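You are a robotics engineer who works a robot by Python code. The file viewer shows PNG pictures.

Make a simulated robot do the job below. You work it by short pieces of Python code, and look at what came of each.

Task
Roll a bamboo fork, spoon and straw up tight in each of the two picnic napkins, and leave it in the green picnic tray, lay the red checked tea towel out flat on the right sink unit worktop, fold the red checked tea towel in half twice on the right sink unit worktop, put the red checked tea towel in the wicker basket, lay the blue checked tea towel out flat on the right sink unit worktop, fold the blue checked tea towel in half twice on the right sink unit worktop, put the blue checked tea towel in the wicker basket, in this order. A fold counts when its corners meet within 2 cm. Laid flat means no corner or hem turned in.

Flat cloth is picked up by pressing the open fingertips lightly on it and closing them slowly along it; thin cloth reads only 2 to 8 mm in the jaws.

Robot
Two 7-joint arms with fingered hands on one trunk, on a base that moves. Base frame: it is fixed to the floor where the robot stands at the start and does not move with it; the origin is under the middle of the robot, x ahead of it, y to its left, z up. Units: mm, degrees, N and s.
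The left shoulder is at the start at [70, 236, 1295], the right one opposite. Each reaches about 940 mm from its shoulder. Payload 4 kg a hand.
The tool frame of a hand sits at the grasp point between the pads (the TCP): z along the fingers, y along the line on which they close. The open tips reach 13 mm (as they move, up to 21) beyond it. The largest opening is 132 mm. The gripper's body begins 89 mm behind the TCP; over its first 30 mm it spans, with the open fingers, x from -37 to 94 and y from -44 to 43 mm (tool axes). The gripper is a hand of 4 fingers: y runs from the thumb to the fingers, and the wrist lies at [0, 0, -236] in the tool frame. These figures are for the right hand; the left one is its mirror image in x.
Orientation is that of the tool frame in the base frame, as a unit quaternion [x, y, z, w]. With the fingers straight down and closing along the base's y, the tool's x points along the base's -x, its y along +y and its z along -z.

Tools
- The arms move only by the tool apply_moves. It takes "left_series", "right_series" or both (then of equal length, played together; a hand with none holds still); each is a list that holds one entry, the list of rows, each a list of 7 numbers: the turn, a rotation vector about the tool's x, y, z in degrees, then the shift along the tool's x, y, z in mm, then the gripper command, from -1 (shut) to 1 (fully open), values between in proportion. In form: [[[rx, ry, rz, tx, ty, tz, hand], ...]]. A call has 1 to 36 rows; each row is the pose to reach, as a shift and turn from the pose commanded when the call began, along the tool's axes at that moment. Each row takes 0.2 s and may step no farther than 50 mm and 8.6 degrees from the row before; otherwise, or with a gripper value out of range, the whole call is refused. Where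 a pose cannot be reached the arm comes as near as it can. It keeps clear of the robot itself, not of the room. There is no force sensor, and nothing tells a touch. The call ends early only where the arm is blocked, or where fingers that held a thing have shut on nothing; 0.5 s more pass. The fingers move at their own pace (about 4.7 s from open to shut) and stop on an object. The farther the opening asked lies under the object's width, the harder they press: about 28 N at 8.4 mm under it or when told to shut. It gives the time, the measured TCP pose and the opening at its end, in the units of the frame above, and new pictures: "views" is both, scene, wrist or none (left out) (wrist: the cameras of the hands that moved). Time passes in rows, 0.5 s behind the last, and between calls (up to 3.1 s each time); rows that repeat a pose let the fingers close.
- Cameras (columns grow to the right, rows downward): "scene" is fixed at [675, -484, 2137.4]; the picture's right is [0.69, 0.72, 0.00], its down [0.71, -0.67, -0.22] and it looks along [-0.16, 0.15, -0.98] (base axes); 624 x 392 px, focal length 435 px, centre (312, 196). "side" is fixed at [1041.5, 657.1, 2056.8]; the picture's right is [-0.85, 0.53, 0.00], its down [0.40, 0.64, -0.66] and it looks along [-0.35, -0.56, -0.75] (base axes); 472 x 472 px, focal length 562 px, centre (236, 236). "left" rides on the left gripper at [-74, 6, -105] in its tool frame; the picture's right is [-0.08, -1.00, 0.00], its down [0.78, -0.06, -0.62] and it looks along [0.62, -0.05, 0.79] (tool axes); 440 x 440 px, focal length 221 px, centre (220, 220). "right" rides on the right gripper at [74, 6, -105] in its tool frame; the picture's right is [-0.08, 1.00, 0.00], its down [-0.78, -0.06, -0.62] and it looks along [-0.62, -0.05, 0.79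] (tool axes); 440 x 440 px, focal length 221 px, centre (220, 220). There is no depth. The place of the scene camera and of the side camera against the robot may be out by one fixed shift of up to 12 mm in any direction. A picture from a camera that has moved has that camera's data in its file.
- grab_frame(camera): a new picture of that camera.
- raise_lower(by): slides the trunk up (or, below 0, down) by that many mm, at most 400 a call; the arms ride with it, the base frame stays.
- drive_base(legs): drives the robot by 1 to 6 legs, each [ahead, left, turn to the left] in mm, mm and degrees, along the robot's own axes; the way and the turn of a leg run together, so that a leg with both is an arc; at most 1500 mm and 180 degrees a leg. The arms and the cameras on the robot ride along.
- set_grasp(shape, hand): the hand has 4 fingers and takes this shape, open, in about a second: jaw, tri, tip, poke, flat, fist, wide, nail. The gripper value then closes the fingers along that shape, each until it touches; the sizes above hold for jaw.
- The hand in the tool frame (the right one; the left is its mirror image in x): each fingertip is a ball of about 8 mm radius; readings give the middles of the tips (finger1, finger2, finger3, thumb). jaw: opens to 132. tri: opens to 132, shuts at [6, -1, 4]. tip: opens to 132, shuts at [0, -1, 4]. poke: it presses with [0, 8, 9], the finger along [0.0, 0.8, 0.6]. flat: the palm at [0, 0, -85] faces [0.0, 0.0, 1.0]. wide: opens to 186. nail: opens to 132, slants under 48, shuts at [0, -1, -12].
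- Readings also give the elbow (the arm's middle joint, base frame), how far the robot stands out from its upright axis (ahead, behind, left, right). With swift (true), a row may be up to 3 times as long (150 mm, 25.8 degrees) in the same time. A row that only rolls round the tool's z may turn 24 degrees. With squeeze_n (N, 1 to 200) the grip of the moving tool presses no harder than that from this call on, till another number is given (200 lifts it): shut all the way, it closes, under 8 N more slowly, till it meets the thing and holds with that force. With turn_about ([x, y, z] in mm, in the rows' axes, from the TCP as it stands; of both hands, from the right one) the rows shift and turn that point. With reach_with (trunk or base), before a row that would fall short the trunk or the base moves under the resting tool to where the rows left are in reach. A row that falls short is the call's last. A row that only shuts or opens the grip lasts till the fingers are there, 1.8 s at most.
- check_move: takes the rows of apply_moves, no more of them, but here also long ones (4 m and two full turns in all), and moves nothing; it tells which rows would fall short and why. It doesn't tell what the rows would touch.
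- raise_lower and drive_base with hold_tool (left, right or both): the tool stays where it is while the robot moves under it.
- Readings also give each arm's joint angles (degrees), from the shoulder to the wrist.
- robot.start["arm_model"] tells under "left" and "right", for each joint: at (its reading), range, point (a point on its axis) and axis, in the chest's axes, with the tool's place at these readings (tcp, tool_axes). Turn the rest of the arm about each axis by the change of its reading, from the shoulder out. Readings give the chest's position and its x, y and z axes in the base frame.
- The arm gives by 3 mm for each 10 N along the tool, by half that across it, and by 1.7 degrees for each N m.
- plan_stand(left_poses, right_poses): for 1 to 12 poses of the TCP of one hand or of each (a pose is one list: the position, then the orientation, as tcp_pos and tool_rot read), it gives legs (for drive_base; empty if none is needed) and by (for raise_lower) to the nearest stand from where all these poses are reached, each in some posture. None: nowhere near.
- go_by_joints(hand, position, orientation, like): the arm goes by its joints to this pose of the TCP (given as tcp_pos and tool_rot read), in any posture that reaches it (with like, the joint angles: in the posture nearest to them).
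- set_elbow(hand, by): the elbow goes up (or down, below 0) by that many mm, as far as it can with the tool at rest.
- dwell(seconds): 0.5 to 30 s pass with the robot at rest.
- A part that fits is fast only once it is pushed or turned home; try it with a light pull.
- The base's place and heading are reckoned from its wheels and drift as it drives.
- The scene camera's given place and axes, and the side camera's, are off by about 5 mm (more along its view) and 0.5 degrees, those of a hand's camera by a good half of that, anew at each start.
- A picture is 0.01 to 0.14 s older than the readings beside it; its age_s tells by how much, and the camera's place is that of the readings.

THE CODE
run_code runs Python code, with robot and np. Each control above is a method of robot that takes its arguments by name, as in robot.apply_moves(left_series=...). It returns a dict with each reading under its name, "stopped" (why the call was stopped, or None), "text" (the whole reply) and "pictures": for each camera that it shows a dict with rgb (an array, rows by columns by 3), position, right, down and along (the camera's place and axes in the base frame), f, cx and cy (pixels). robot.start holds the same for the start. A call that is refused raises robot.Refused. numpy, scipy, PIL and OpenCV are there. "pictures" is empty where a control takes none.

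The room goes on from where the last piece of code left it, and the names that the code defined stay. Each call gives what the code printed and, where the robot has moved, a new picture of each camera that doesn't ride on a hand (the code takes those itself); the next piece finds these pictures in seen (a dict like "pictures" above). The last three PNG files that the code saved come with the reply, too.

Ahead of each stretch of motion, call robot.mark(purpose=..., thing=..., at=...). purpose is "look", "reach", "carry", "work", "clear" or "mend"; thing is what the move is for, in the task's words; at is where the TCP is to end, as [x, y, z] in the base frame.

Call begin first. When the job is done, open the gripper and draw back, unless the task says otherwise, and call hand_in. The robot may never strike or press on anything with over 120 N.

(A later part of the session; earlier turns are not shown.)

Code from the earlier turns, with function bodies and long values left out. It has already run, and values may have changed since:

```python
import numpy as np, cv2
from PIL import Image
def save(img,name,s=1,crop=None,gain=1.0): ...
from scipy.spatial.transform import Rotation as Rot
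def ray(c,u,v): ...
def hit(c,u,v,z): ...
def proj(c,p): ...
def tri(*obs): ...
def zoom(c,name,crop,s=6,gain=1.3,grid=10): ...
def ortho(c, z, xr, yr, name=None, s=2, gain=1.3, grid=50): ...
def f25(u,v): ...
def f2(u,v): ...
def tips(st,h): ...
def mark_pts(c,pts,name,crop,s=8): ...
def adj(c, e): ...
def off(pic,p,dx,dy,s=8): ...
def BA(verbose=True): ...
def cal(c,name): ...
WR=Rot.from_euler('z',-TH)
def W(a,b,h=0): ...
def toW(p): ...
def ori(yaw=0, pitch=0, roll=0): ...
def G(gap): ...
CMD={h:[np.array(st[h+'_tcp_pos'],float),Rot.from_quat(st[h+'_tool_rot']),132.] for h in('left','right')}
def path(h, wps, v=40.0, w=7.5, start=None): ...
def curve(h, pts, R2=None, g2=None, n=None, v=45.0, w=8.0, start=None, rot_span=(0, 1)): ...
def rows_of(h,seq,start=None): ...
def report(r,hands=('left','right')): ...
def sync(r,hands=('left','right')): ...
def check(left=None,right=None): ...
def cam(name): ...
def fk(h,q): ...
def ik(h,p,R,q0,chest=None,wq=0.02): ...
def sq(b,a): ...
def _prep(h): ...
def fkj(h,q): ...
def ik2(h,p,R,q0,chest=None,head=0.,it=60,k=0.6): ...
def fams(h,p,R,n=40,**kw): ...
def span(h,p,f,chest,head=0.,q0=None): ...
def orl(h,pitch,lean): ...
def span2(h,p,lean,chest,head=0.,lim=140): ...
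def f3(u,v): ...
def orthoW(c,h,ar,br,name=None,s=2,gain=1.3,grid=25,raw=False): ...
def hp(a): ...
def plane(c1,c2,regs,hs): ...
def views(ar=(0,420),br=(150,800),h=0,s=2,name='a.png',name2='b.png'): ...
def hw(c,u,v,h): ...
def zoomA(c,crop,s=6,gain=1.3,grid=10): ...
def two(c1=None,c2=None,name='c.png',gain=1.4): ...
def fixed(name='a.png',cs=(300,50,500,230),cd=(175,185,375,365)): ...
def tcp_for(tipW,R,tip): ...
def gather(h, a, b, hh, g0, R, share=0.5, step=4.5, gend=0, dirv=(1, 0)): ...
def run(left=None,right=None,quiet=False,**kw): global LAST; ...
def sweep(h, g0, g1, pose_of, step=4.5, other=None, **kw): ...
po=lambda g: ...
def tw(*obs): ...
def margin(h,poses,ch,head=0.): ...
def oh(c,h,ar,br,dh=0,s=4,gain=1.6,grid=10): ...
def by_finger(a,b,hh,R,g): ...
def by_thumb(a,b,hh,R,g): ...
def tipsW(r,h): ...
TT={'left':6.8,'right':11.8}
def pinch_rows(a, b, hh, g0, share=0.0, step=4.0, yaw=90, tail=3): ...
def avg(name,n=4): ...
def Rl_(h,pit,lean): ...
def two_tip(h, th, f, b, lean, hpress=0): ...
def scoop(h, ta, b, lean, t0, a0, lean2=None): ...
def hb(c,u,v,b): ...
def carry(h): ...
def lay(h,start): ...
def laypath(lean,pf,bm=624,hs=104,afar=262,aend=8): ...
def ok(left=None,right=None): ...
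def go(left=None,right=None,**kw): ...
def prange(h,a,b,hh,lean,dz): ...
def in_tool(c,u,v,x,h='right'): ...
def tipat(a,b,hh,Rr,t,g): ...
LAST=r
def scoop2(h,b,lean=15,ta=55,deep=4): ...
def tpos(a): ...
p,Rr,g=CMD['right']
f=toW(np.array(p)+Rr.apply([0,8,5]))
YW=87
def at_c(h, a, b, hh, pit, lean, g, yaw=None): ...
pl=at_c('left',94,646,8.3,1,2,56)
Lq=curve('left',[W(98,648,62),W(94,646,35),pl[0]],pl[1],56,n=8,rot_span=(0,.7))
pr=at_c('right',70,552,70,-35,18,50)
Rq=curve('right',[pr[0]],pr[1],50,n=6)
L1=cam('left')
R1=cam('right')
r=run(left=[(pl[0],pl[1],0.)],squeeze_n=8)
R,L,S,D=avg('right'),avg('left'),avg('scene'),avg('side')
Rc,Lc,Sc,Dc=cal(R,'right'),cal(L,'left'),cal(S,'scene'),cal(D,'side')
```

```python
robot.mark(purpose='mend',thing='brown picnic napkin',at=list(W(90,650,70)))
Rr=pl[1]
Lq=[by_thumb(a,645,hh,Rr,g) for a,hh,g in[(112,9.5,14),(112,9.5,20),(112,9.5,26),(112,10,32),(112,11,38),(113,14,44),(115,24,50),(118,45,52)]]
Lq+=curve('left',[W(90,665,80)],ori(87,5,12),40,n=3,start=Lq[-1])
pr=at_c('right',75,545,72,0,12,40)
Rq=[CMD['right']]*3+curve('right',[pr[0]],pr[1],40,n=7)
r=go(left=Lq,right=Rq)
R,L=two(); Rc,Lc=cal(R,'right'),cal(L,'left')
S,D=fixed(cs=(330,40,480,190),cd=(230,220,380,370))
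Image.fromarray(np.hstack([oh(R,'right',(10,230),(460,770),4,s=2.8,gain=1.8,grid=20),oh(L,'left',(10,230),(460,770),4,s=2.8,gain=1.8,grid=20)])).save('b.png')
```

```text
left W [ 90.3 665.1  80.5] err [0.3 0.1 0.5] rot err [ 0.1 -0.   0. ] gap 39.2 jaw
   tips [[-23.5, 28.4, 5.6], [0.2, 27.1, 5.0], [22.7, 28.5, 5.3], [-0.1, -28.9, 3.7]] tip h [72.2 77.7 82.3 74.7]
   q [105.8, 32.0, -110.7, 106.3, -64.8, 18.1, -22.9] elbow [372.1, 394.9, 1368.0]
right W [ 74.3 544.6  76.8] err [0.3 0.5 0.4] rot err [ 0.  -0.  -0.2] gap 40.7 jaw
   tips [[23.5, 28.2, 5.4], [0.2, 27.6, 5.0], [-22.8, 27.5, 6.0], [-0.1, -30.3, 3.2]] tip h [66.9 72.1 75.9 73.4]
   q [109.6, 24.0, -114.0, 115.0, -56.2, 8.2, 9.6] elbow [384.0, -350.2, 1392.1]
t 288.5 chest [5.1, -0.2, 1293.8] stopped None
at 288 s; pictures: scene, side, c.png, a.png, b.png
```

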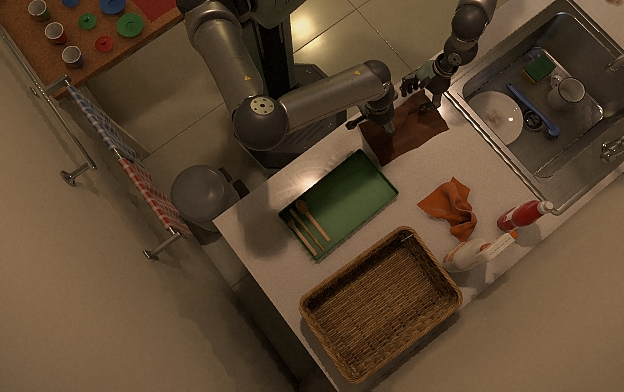

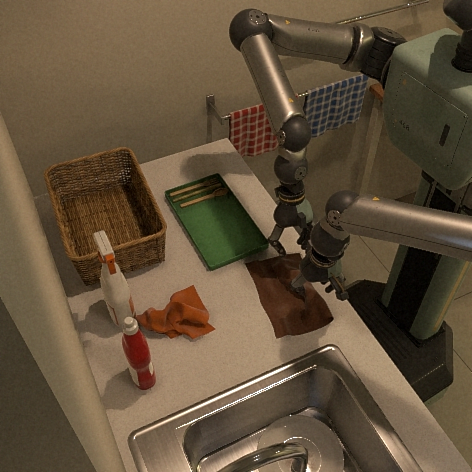

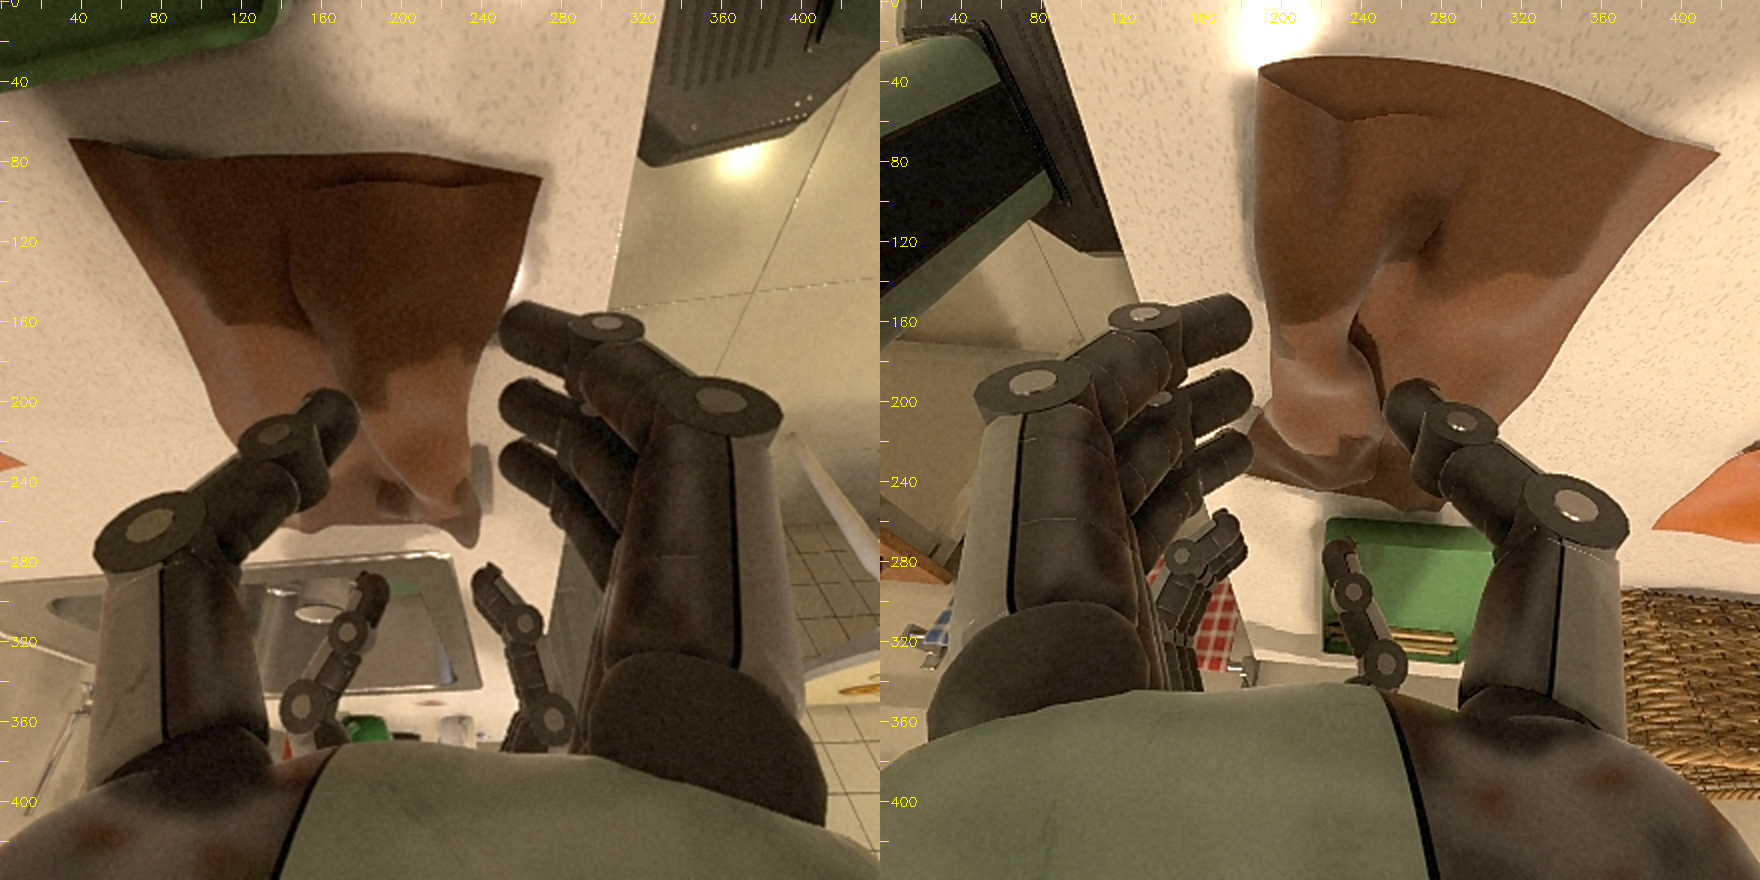

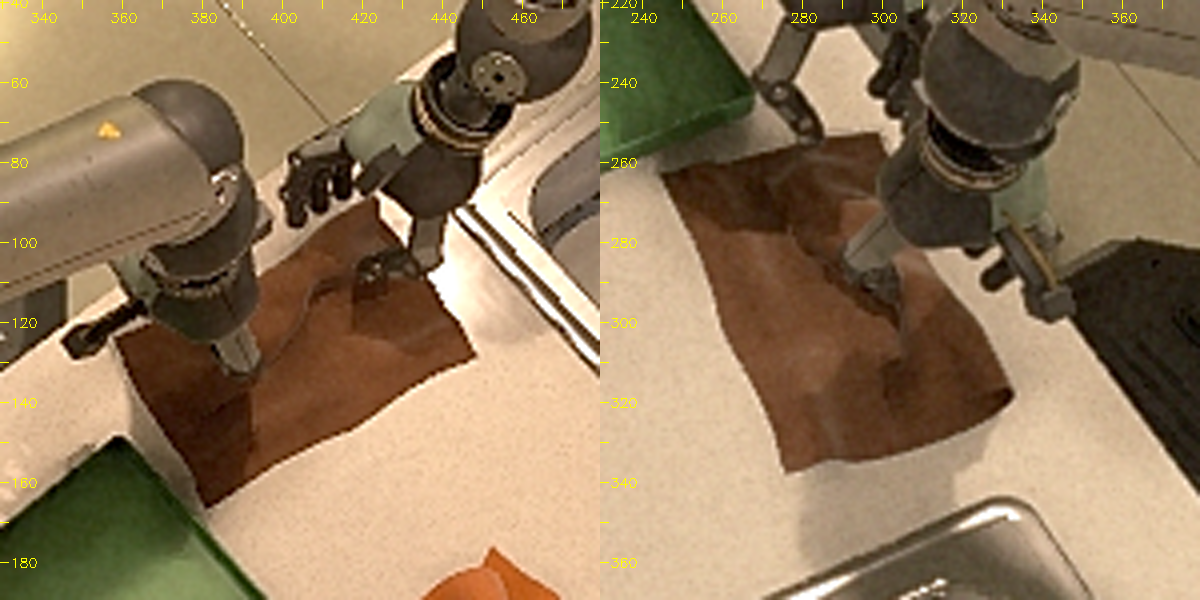

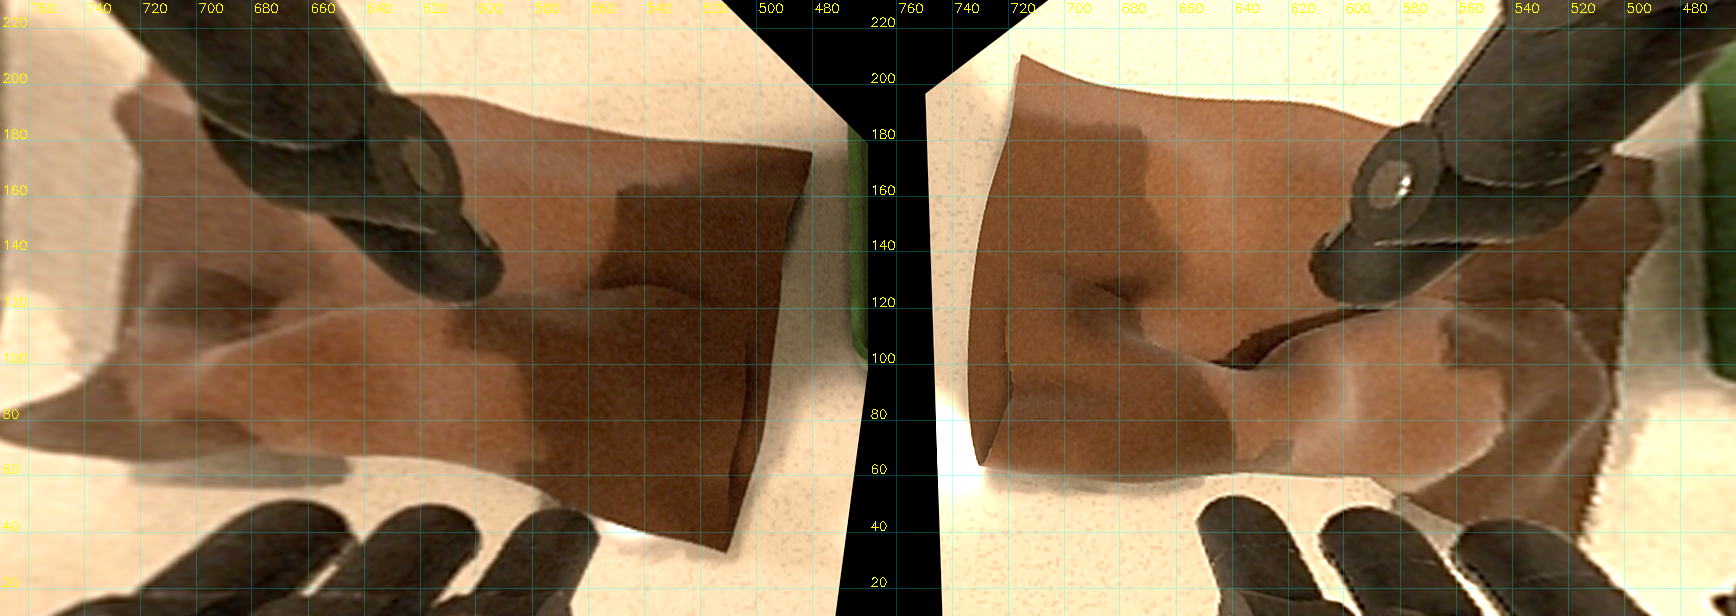

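```python
R,L,S,D=avg('right'),avg('left'),avg('scene'),avg('side'); Rc,Lc,Sc,Dc=cal(R,'right'),cal(L,'left'),cal(S,'scene'),cal(D,'side')
Image.fromarray(np.hstack([zoomA(R,(120,70,280,280),4,2.6),zoomA(L,(170,40,330,250),4,2.3),zoomA(D,(265,245,335,329),10,2.0)])).save('a.png')
def epi(c1,u,v,c2,hs=(5,15,25,35)):
    for h in hs:
        p=hit(c1,u,v,910+h); print('  ',toW(p).round(),np.round(proj(c2,p)))
for uv in((236,172),(247,190),(251,215),(244,140)): print(uv); epi(Lc,*uv,Rc)
```

```text
(236, 172)
   [101. 632.   5.] [203. 216.]
   [100. 640.  15.] [205. 227.]
   [100. 648.  25.] [206. 239.]
   [100. 655.  35.] [207. 250.]
(247, 190)
   [113. 611.   5.] [188. 204.]
   [112. 620.  15.] [190. 217.]
   [111. 629.  25.] [192. 230.]
   [110. 638.  35.] [195. 242.]
(251, 215)
   [122. 574.   5.] [168. 178.]
   [121. 585.  15.] [172. 194.]
   [119. 597.  25.] [176. 210.]
   [118. 608.  35.] [180. 225.]
(244, 140)
   [104. 665.   5.] [205. 234.]
   [104. 671.  15.] [206. 243.]
   [104. 677.  25.] [207. 253.]
   [103. 682.  35.] [209. 262.]
at 288 s; pictures: a.png
```

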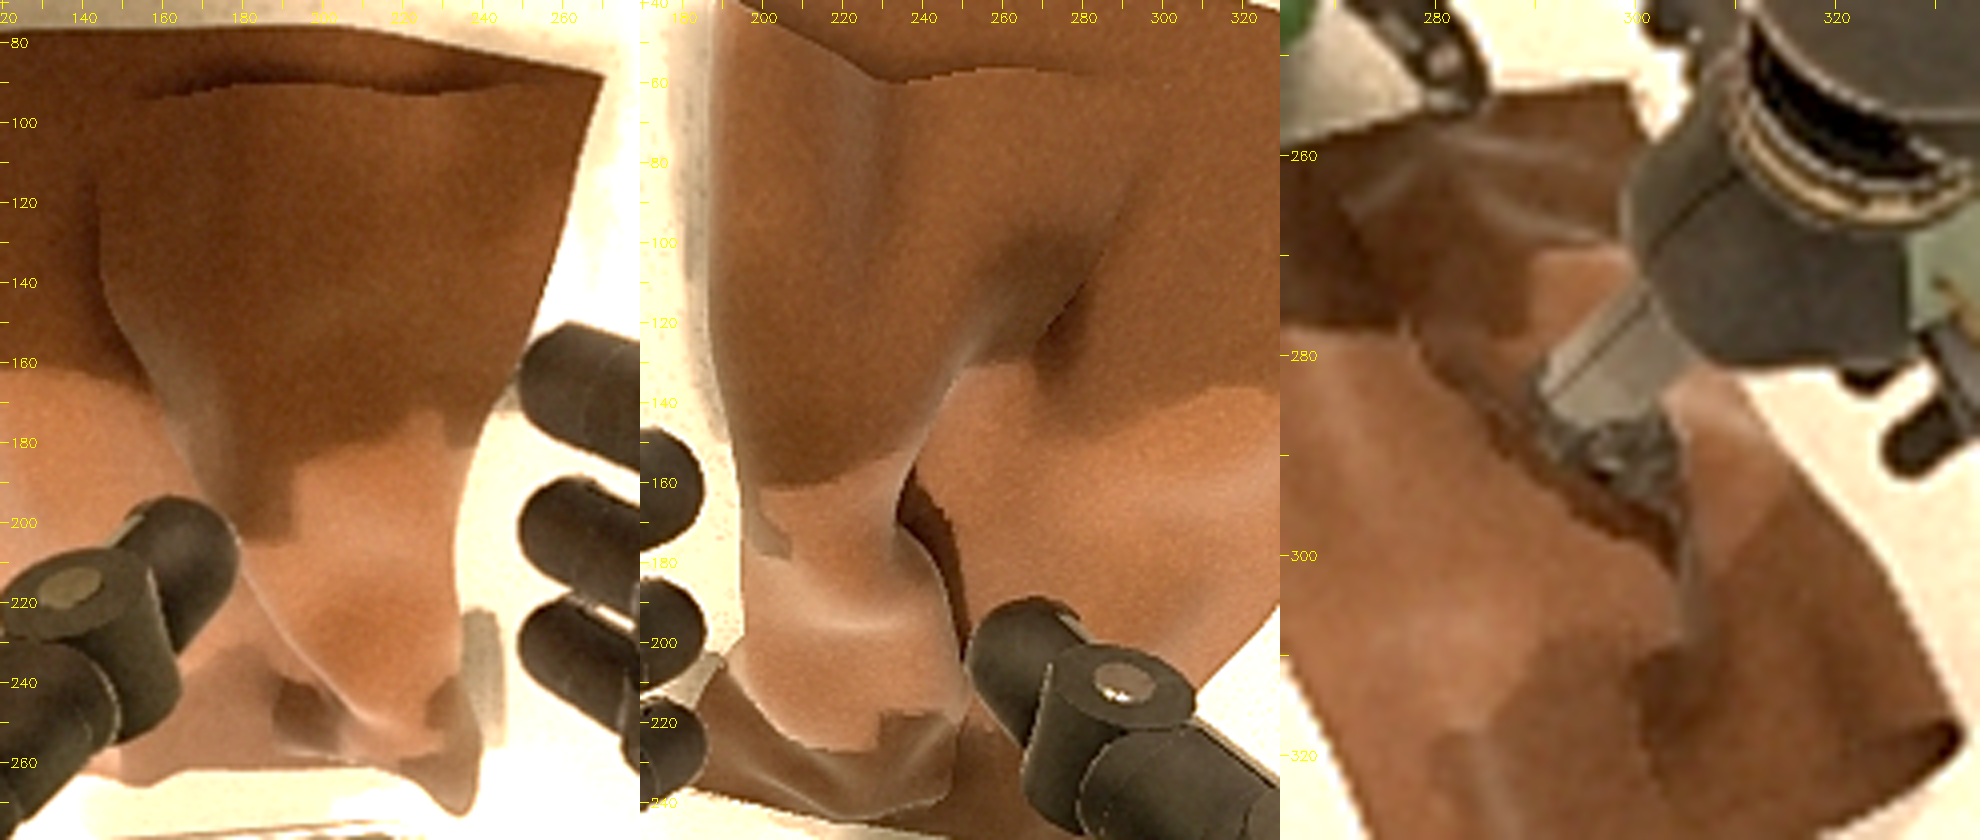

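```python
def ft(h,fa,ta,b,hf,ht,lean,yaw):
    # pose from the middle finger's tip (fa,hf) and the thumb's tip (ta,ht), at b
    d=np.array([ta-fa,ht-hf],float); Ln=np.hypot(*d); pit=-np.degrees(np.arctan2(d[1]-1.0,d[0])); g=max(Ln-18,0)
    Rr=Rot.from_euler('z',yaw-90,degrees=True)*ori(90,pit,lean if h=='left' else -lean)
    return (W((fa+ta)/2,b,(hf+ht)/2)-Rr.apply([0,-1,4.5]),Rr,float(g))
o={}
for h,b,yaw,f0,t0_,f1,t1 in(('left',672,89,48,124,53,99),('right',570,84,36,139,51,97)):
    z=TT[h]+3.2
    p=ft(h,f0,t0_,b,z+6,z+7,5,yaw)
    s=curve(h,[p[0]+[0,0,45],p[0]],p[1],p[2],n=10,rot_span=(0,.7))
    s+=[ft(h,f0,t0_,b,z,z+0.5,5,yaw)]
    for t in np.linspace(0,1,12)[1:]: s+=[ft(h,f0+(f1-f0)*t,t0_+(t1-t0_)*t,b,z,z+0.5,5,yaw)]
    o[h]=s
robot.mark(purpose='work',thing='brown picnic napkin',at=list(o['right'][-1][0]))
r=go(**o,squeeze_n=8); print(tipsW(r,'left'),tipsW(r,'right'))
R,L=two()
S,D=fixed(cs=(330,40,480,190),cd=(230,220,380,370))
```

```text
left W [ 74.8 672.3  14.9] err [-0.2 -0.1  0.2] rot err [ 0.   0.2 -0.3] gap 28.8 jaw
   tips [[-22.3, 21.4, 4.4], [-0.4, 21.9, 5.1], [23.5, 21.7, 4.7], [-0.4, -17.7, 1.4]] tip h [ 8.7 10.  12.6 13.3]
   q [101.2, 28.6, -115.3, 109.7, -63.2, 4.6, -16.7] elbow [385.0, 376.9, 1344.0]
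right W [ 73.6 570.6  20.1] err [0.6 0.9 0.4] rot err [ 0.3 -0.3 -0. ] gap 30.4 jaw
   tips [[23.6, 21.0, 5.5], [0.2, 22.0, 4.4], [-23.5, 22.6, 6.7], [0.3, -26.1, 4.1]] tip h [12.6 15.8 15.7 15.9]
   q [104.4, 12.0, -117.2, 106.2, -57.9, 5.8, 14.8] elbow [407.8, -280.0, 1366.9]
t 293.4 chest [5.2, 0.5, 1294.5] stopped None
[[ 53.6 694.3   8.7]
 [ 52.9 672.5  10. ]
 [ 52.8 648.7  12.6]
 [ 92.5 672.3  13.3]] [[ 50.3 550.   12.6]
 [ 51.7 573.2  15.8]
 [ 53.6 596.9  15.7]
 [ 99.5 568.   15.9]]
at 294 s; pictures: scene, side, c.png, a.png
```

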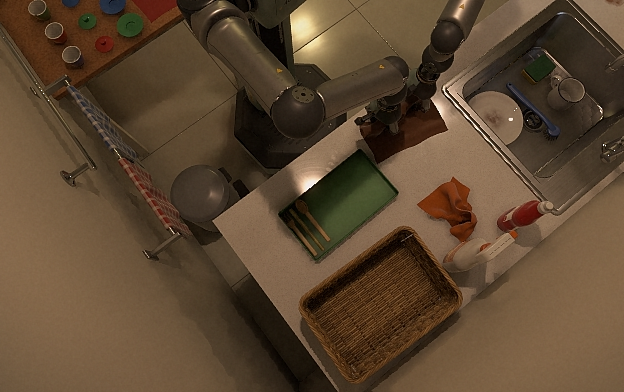

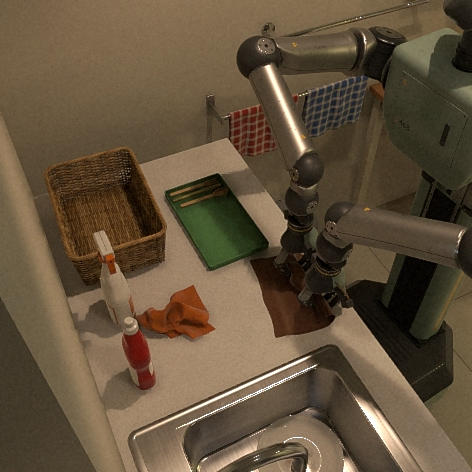

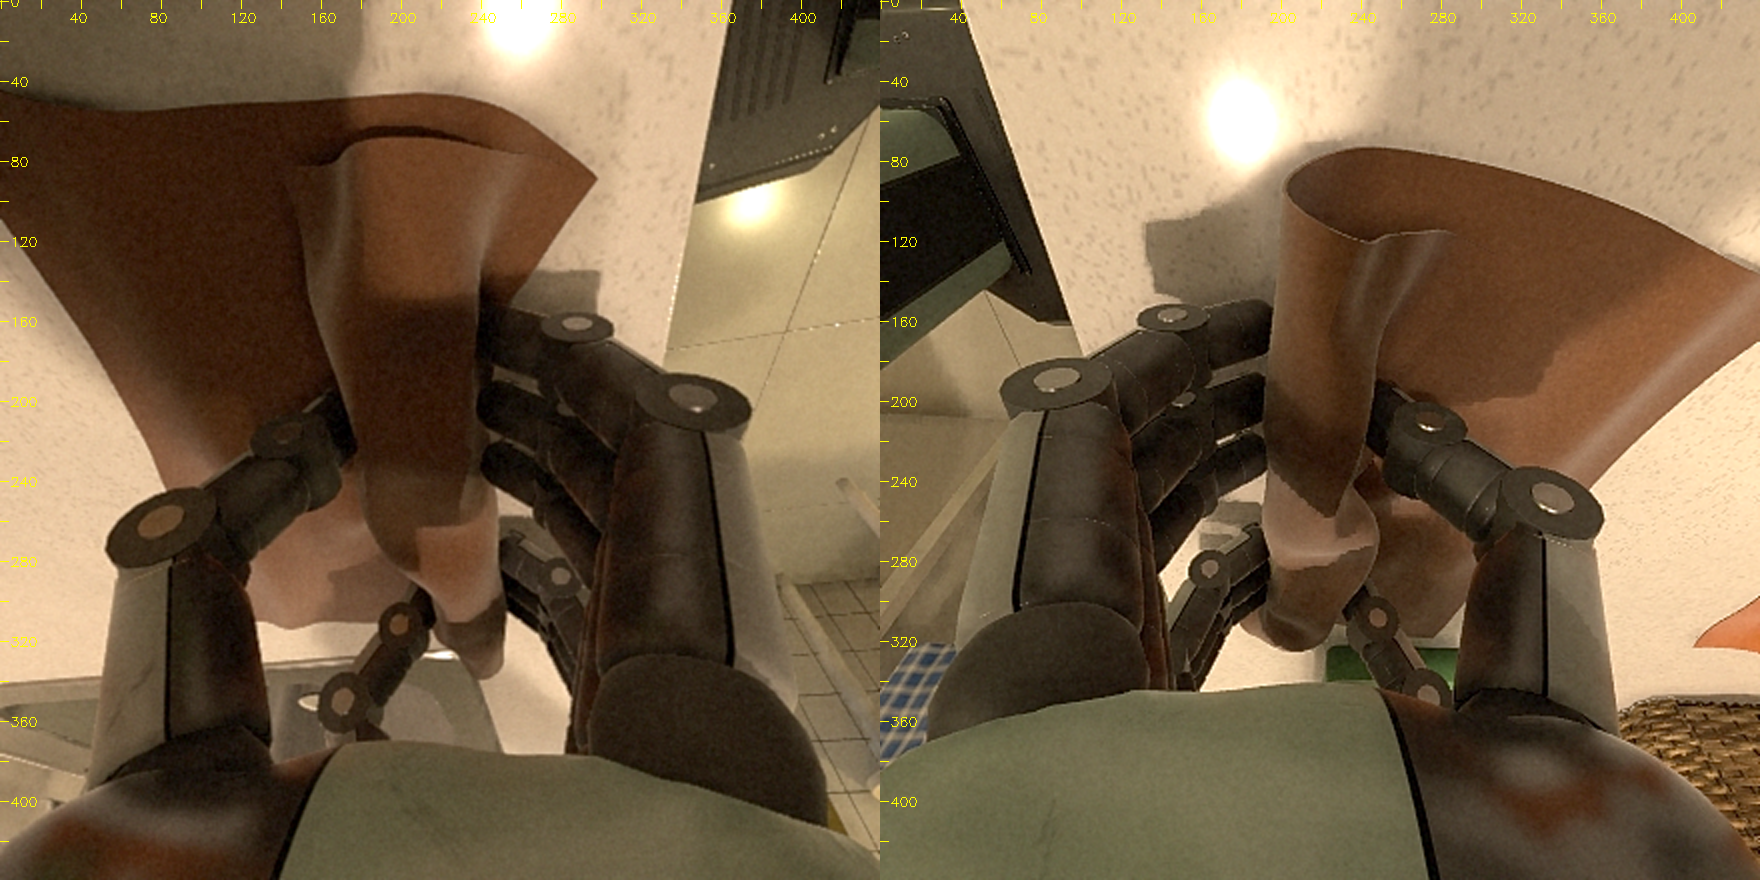

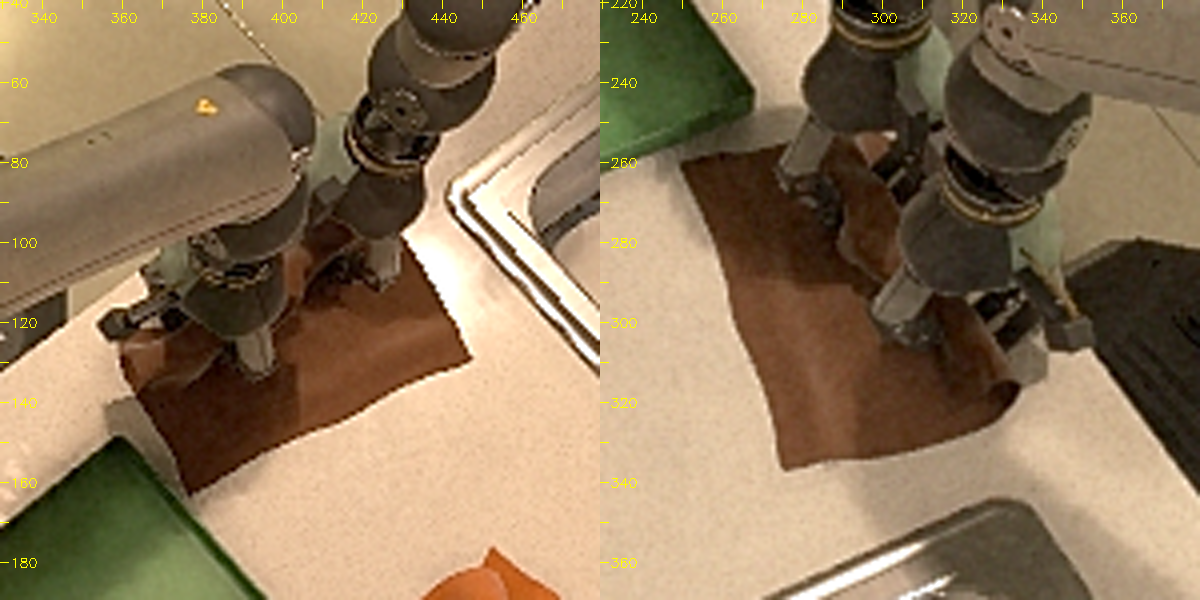

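```python
import inspect
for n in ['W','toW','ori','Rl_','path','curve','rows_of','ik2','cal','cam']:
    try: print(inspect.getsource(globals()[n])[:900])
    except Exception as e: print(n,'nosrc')
R,L=two()
S,D=fixed(cs=(330,40,480,190), cd=(230,220,380,370))
report(LAST); print(tipsW(LAST,'left'),tipsW(LAST,'right'))
```

```text
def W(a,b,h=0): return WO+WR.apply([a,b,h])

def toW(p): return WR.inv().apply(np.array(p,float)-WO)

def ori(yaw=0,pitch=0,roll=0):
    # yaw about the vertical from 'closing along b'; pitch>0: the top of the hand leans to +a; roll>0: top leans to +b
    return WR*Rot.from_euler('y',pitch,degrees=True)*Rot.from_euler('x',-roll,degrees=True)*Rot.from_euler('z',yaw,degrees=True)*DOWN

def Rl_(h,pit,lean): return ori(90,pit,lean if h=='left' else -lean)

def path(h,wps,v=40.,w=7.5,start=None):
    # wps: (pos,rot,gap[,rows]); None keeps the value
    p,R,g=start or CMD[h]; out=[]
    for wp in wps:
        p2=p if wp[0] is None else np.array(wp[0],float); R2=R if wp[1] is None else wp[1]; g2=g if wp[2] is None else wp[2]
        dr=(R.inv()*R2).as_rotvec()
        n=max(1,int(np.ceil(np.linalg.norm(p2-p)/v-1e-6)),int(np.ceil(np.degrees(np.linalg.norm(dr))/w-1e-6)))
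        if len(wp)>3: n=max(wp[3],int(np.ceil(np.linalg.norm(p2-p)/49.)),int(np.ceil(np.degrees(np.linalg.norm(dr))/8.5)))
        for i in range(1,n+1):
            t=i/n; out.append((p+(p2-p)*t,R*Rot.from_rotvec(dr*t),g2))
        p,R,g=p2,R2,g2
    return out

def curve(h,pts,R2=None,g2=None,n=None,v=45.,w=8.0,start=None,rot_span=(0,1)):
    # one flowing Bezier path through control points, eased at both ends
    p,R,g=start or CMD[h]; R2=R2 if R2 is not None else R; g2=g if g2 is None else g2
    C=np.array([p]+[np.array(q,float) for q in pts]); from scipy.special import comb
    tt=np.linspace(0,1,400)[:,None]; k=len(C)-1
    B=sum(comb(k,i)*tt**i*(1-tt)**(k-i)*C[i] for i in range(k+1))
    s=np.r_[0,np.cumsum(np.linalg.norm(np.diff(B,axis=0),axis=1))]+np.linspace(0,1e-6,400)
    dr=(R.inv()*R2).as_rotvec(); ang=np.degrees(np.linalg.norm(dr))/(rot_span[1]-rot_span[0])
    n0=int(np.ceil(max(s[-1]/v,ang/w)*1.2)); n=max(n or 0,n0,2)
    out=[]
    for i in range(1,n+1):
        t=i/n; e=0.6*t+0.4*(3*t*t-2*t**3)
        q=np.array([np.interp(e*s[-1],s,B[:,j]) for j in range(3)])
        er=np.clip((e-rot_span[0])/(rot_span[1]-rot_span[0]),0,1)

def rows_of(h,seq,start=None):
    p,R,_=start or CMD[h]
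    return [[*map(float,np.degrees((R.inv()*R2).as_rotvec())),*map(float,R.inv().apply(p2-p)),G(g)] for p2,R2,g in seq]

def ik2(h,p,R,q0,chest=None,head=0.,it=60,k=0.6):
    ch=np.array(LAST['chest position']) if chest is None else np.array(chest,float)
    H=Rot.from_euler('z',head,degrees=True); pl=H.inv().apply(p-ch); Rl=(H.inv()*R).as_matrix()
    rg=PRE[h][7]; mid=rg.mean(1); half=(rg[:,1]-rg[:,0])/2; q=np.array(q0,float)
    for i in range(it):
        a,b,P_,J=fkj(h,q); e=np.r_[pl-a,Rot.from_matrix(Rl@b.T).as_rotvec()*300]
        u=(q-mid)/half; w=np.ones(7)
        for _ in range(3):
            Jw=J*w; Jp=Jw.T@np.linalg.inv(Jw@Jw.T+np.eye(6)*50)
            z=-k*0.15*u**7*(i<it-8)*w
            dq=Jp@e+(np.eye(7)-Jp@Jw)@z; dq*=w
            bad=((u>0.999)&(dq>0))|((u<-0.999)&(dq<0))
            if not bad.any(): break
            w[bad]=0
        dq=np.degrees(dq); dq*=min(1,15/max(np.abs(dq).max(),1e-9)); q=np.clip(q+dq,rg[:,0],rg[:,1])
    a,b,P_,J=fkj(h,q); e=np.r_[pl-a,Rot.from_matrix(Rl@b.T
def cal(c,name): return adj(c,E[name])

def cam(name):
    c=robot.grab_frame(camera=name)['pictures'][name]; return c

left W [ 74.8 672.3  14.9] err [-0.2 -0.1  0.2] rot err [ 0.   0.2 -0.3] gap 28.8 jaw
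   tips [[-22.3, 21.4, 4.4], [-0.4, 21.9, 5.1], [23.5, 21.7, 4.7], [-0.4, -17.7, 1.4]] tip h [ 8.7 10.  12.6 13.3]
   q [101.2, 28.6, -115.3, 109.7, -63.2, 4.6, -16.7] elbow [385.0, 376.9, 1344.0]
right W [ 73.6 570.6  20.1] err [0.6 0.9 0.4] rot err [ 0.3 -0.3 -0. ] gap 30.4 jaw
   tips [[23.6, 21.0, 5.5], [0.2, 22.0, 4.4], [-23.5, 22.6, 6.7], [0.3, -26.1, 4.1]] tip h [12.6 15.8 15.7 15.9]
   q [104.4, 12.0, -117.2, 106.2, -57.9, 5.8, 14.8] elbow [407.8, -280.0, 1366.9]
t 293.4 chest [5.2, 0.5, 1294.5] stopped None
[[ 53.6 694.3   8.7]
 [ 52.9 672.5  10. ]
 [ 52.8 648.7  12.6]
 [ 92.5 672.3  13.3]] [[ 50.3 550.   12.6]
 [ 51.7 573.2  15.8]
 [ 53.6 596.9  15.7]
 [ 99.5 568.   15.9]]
at 294 s; pictures: c.png, a.png
```

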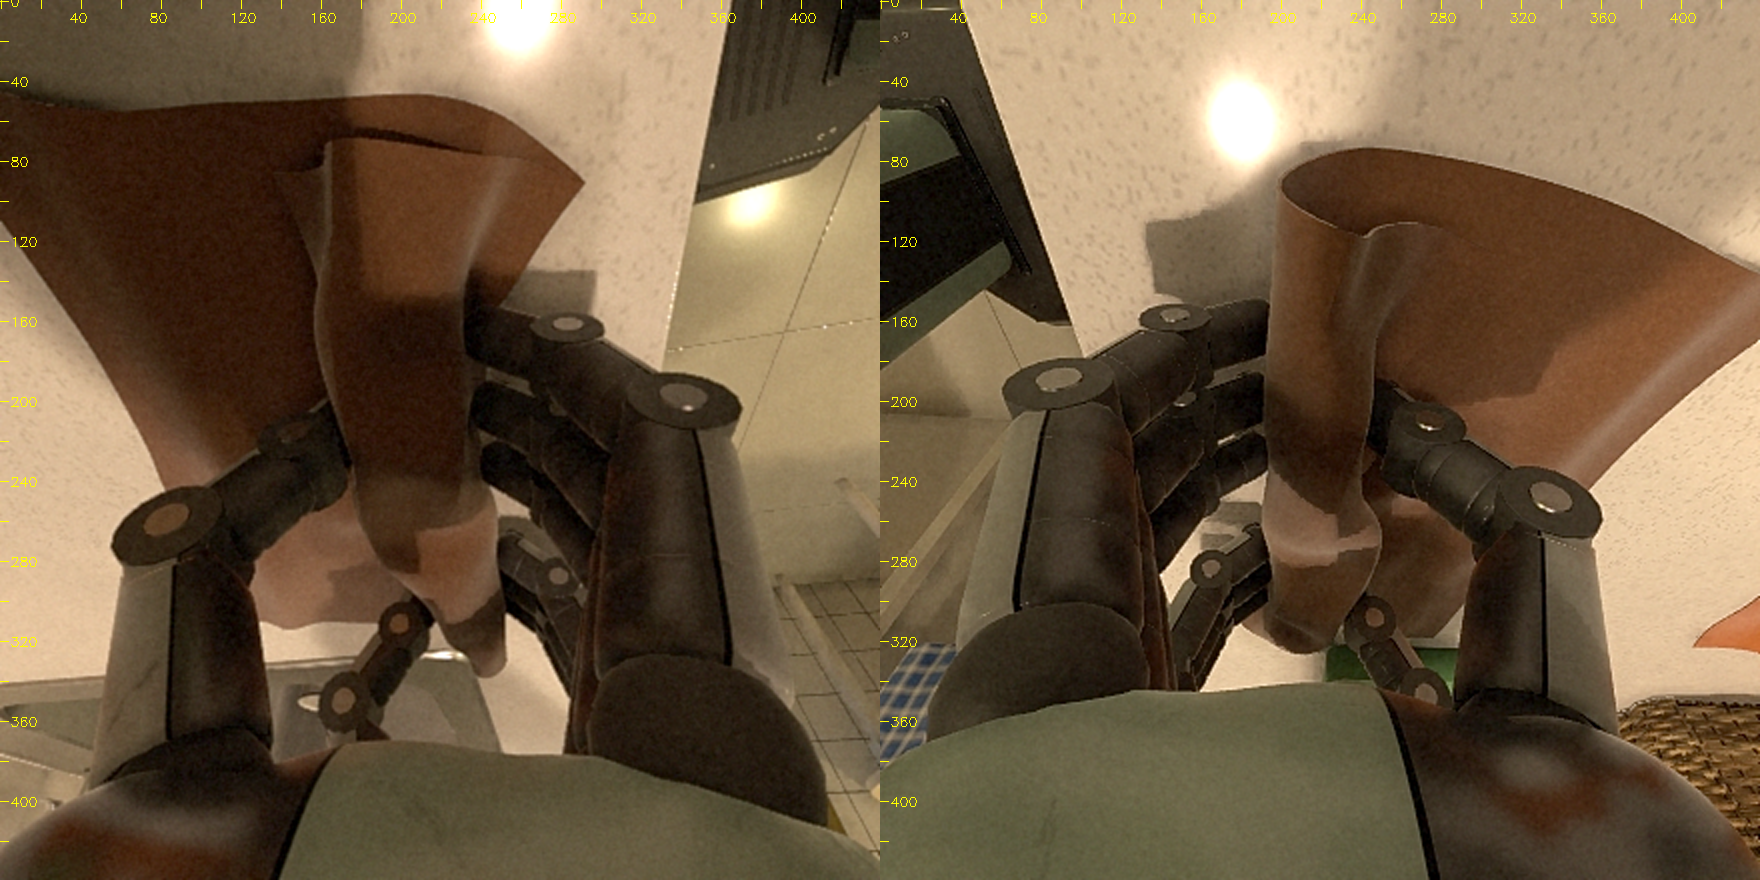

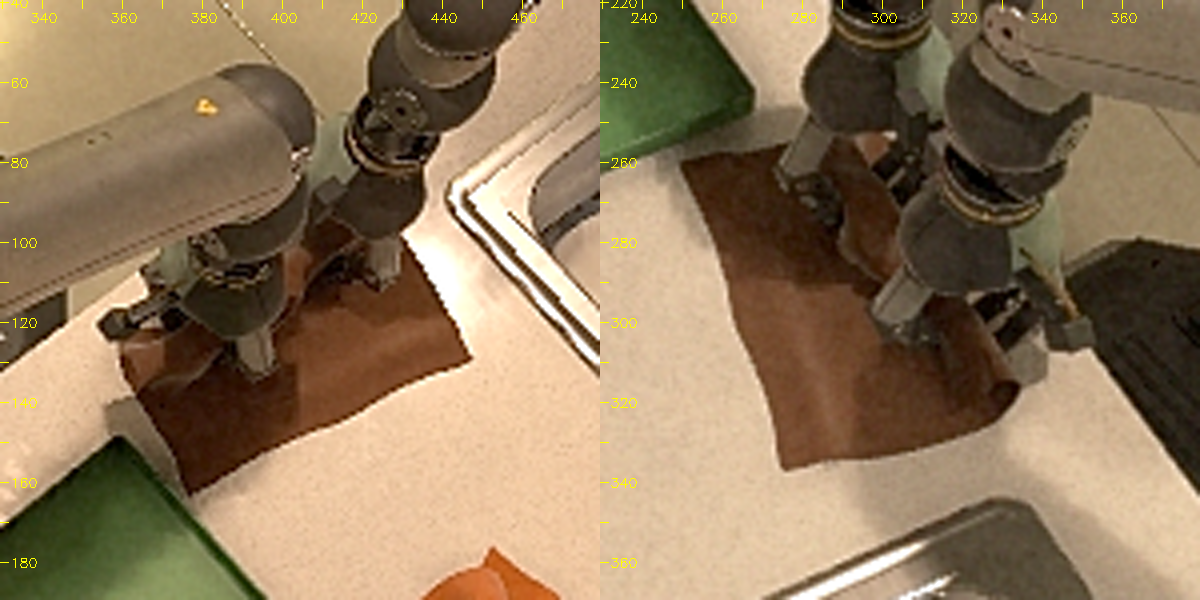

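```python
def turn_b(pose,piv,deg,shift=(0,0,0),g=None):
    # turn a pose about a line along b through piv (a,h); then shift (a,b,h)
    p,Rr,g0=pose; Q=WR*Rot.from_euler('y',deg,degrees=True)*WR.inv(); c=W(piv[0],0,piv[1])
    return (c+Q.apply(p-c)+WR.apply(shift),Q*Rr,g0 if g is None else float(g))
robot.mark(purpose='work',thing='brown picnic napkin',at=[float(x) for x in W(85,620,30)])
sl=[turn_b(CMD['left'],(94,13.3),d,(d/45*3,0,0)) for d in np.linspace(0,45,8)[1:]]
sr=[turn_b(CMD['right'],(97,16.5),d,(0,0,d/45*1.5)) for d in np.linspace(0,45,8)[1:]]
r=go(left=sl,right=sr)
if r:
    print(tipsW(r,'left'),tipsW(r,'right'))
    R,L=two(); S,D=fixed(cs=(330,40,480,190), cd=(230,220,380,370))
```

```text
left hand would fall short: row 6, 7 (row 6: the arm would meet the other arm; short by 1.0 mm and 4.0 degrees; the last pose is in reach with the trunk moved by -50.0 mm; with reach_with the robot looks for a place from which the rows are in reach)
NOT RUN
at 294 s; pictures: scene, side
```

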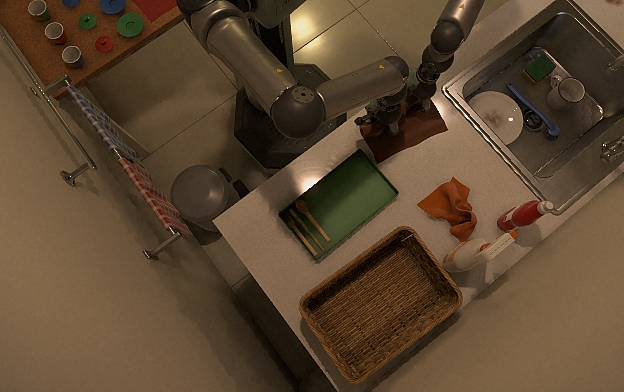

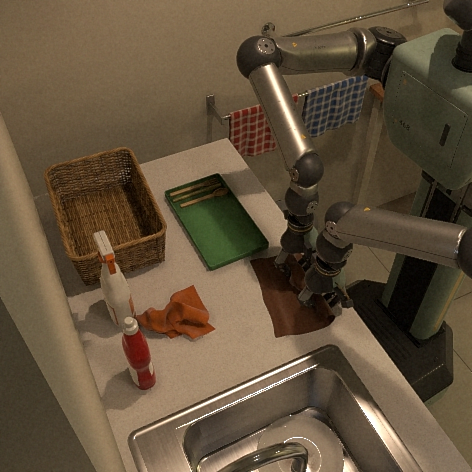

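```python
def lean_more(pose,h,d):
    p,Rr,g=pose; ax=Rr.apply([0,1,0]); 
    best=None
    for sg in(1,-1):
        R2=Rot.from_rotvec(ax*np.radians(d)*sg)*Rr; top=-WR.inv().apply(R2.apply([0,0,1]))[1]
        sc=top if h=='left' else -top
        if best is None or sc>best[0]: best=(sc,R2)
    return (p,best[1],g)
for dl,dr_ in[(2,2),(4,2),(3,3),(4,4),(6,4)]:
    sl=[lean_more(turn_b(CMD['left'],(94,13.3),d,(d/45*3,0,0)),'left',dl*d/45) for d in np.linspace(0,45,8)[1:]]
    sr=[lean_more(turn_b(CMD['right'],(97,16.5),d,(0,0,d/45*1.5)),'right',dr_*d/45) for d in np.linspace(0,45,8)[1:]]
    print(dl,dr_,ok(sl,sr))
```

```text
left hand would fall short: row 7 (row 7: joint 3 at its end (1 is at the shoulder); short by 2.0 mm and 4.0 degrees; another posture of the arm reaches the last pose; with reach_with the robot looks for a place from which the rows are in reach)
2 2 False
left hand would fall short: row 7 (row 7: the arm would meet the other arm; short by 2.0 mm and 4.0 degrees; another posture of the arm reaches the last pose; with reach_with the robot looks for a place from which the rows are in reach)
4 2 False
left hand would fall short: row 7 (row 7: the arm would meet the other arm; short by 2.0 mm and 6.0 degrees; another posture of the arm reaches the last pose; with reach_with the robot looks for a place from which the rows are in reach)
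3 3 False
left hand would fall short: row 7 (row 7: joint 3, 5 at its end (1 is at the shoulder); short by 3.0 mm and 4.0 degrees; another posture of the arm reaches the last pose; with reach_with the robot looks for a place from which the rows are in reach)
4 4 False
left hand would fall short: row 7 (row 7: joint 3 at its end (1 is at the shoulder); short by 1.0 mm and 3.0 degrees; another posture of the arm reaches the last pose; with reach_with the robot looks for a place from which the rows are in reach)
6 4 False
at 294 s; pictures: scene, side
```

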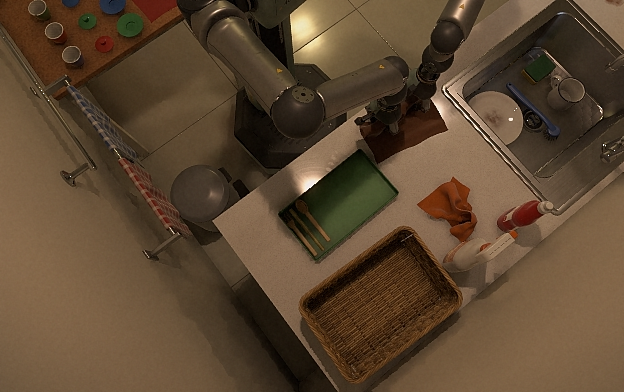

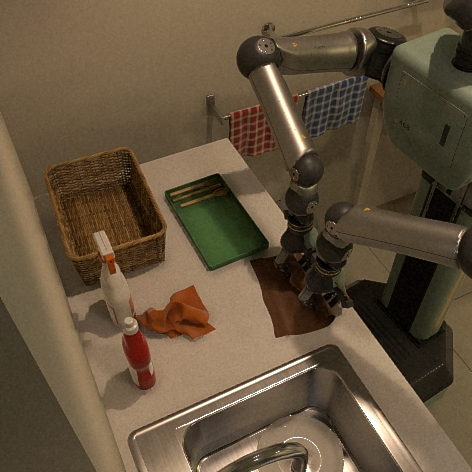

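```python
sl=[lean_more(turn_b(CMD['left'],(94,13.3),d,(d/45*3,0,0)),'left',2*d/36) for d in np.linspace(0,36,6)[1:]]
sr=[lean_more(turn_b(CMD['right'],(97,16.5),d,(0,0,d/45*1.5)),'right',2*d/36) for d in np.linspace(0,36,6)[1:]]
r=go(left=sl,right=sr)
if r:
    print(tipsW(r,'left'),tipsW(r,'right'))
    R,L=two(); S,D=fixed(cs=(330,40,480,190), cd=(230,220,380,370))
```

```text
left W [ 83.1 672.2  26.2] err [ 1.1 -0.2  0.6] rot err [ 0.1  0.1 -0. ] gap 25.3 jaw
   tips [[-23.4, 21.1, 5.1], [0.3, 20.9, 5.1], [23.0, 20.2, 5.1], [0.3, -21.1, 2.9]] tip h [32.1 34.6 36.7 11.4]
   q [100.1, 3.9, -135.1, 65.6, -72.9, 60.5, -42.8] elbow [417.0, 237.0, 1334.0]
right W [ 79.1 570.7  35. ] err [-0.4  1.   0.6] rot err [ 0.2 -0.   0. ] gap 25.5 jaw
   tips [[22.3, 18.4, 5.8], [0.8, 19.3, 5.1], [-23.3, 20.5, 6.0], [0.9, -25.0, 3.9]] tip h [40.4 42.3 43.1 17. ]
   q [98.5, 3.8, -123.3, 70.2, -65.0, 54.7, -9.5] elbow [417.0, -232.1, 1329.0]
t 295.4 chest [5.3, 0.4, 1294.4] stopped None
[[ 61.7 695.1  32.1]
 [ 63.3 671.6  34.6]
 [ 65.2 649.1  36.7]
 [ 98.3 671.2  11.4]] [[ 57.5 551.3  40.4]
 [ 60.6 572.6  42.3]
 [ 62.9 596.6  43.1]
 [ 96.7 567.7  17. ]]
at 296 s; pictures: scene, side, c.png, a.png
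```

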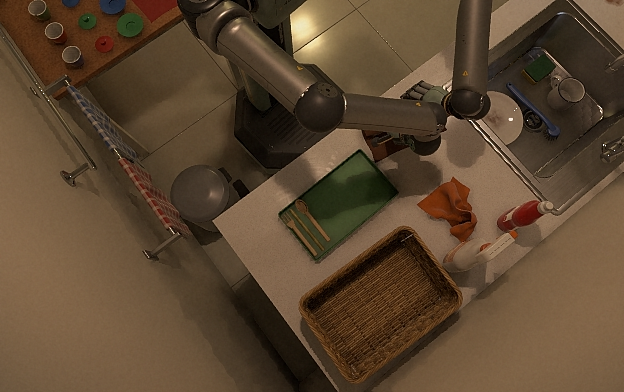

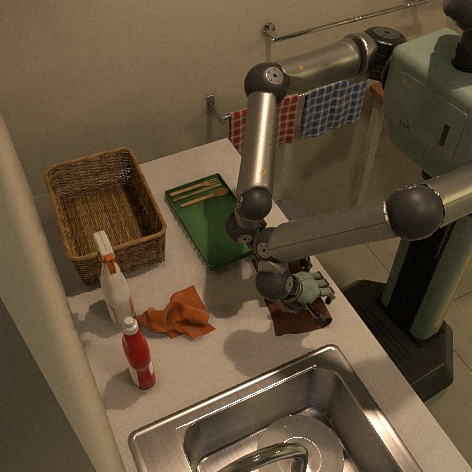

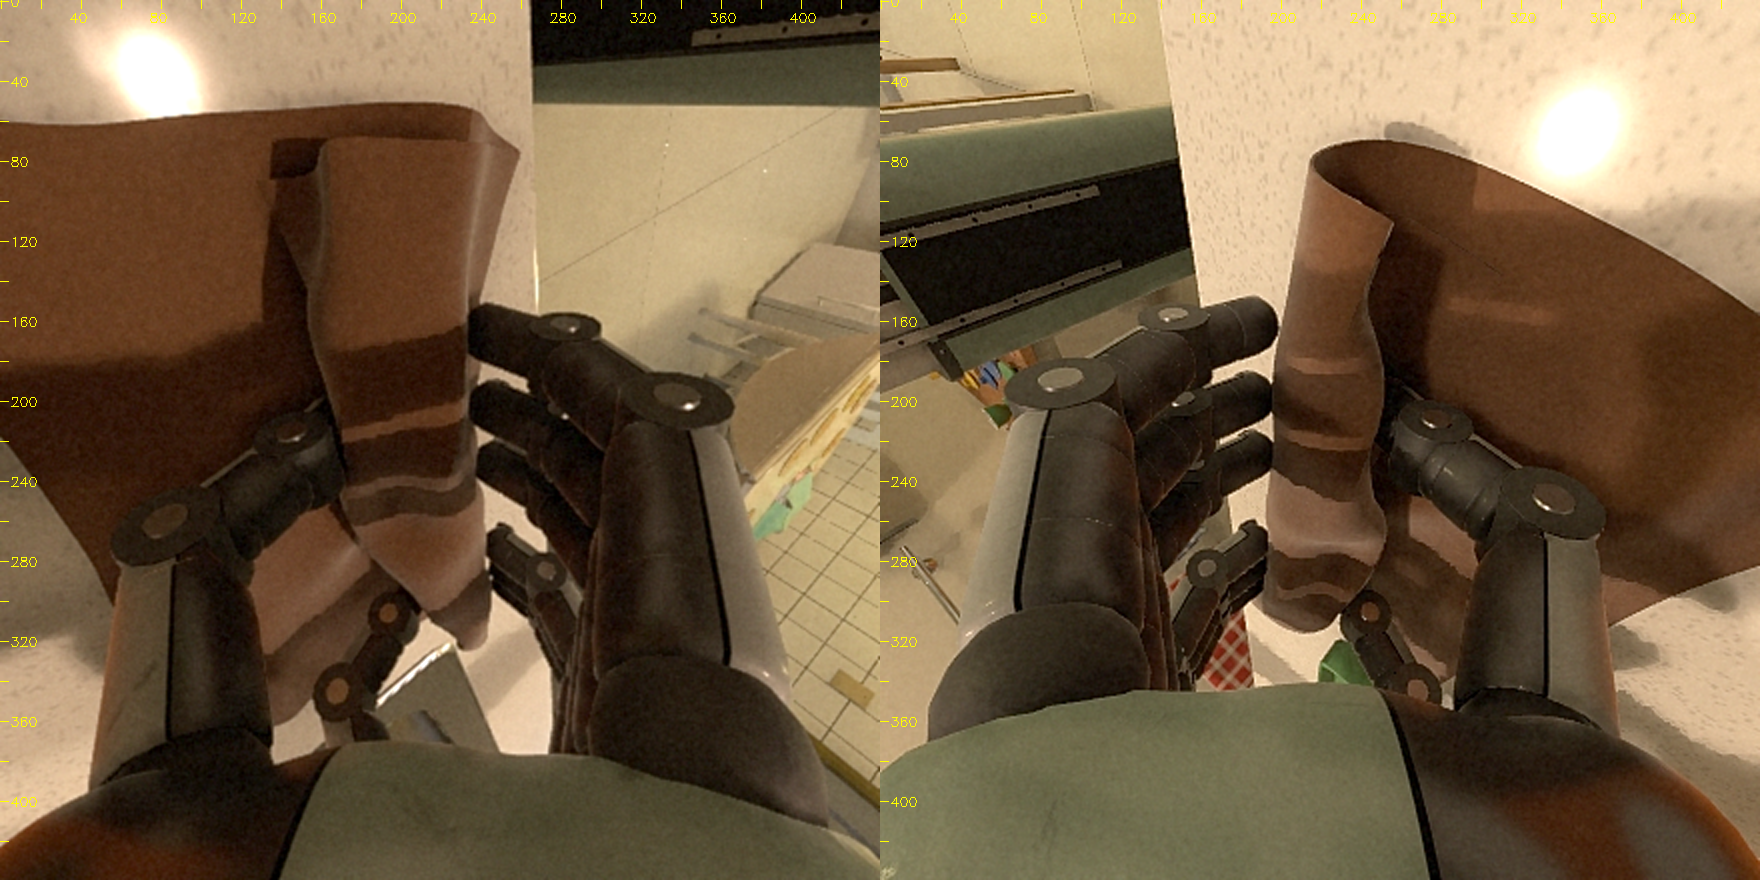

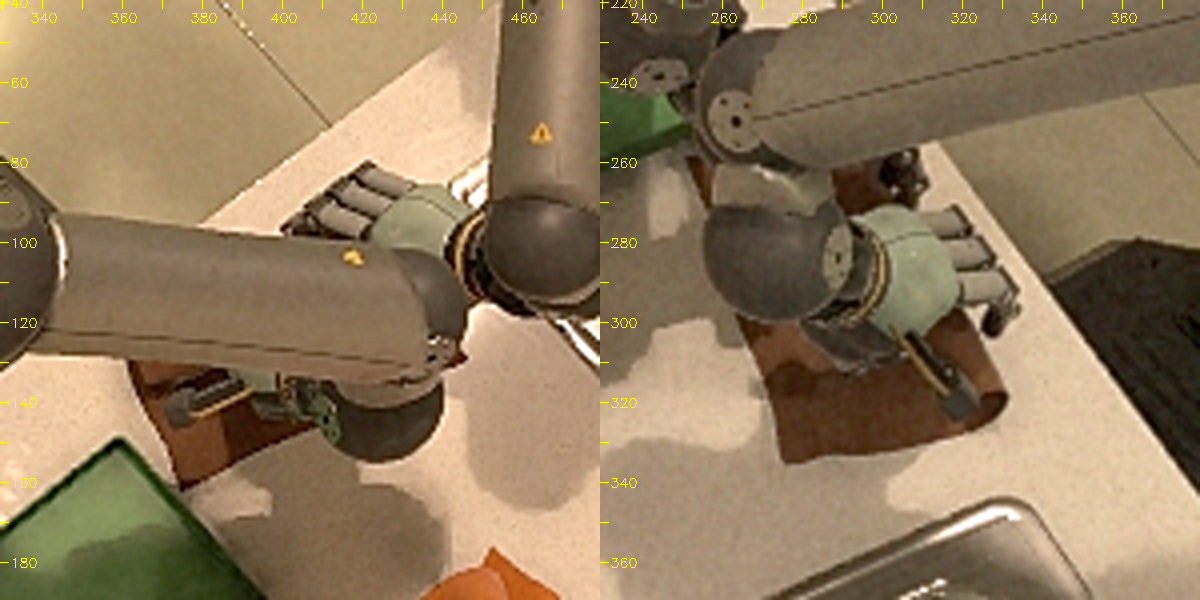

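```python
Ra=avg('right') if 'avg' in globals() else R
La=avg('left')
Image.fromarray(np.hstack([zoomA(Ra,(100,30,300,330),4,2.2,10),zoomA(La,(160,30,360,330),4,2.2,10)])).save('c.png')
Sa,Da=avg('scene'),avg('side')
Image.fromarray(np.hstack([zoomA(Sa,(345,90,425,170),9,2.2),zoomA(Da,(265,270,345,350),9,2.0)])).save('a.png')
```

```text
at 296 s; pictures: c.png, a.png
```

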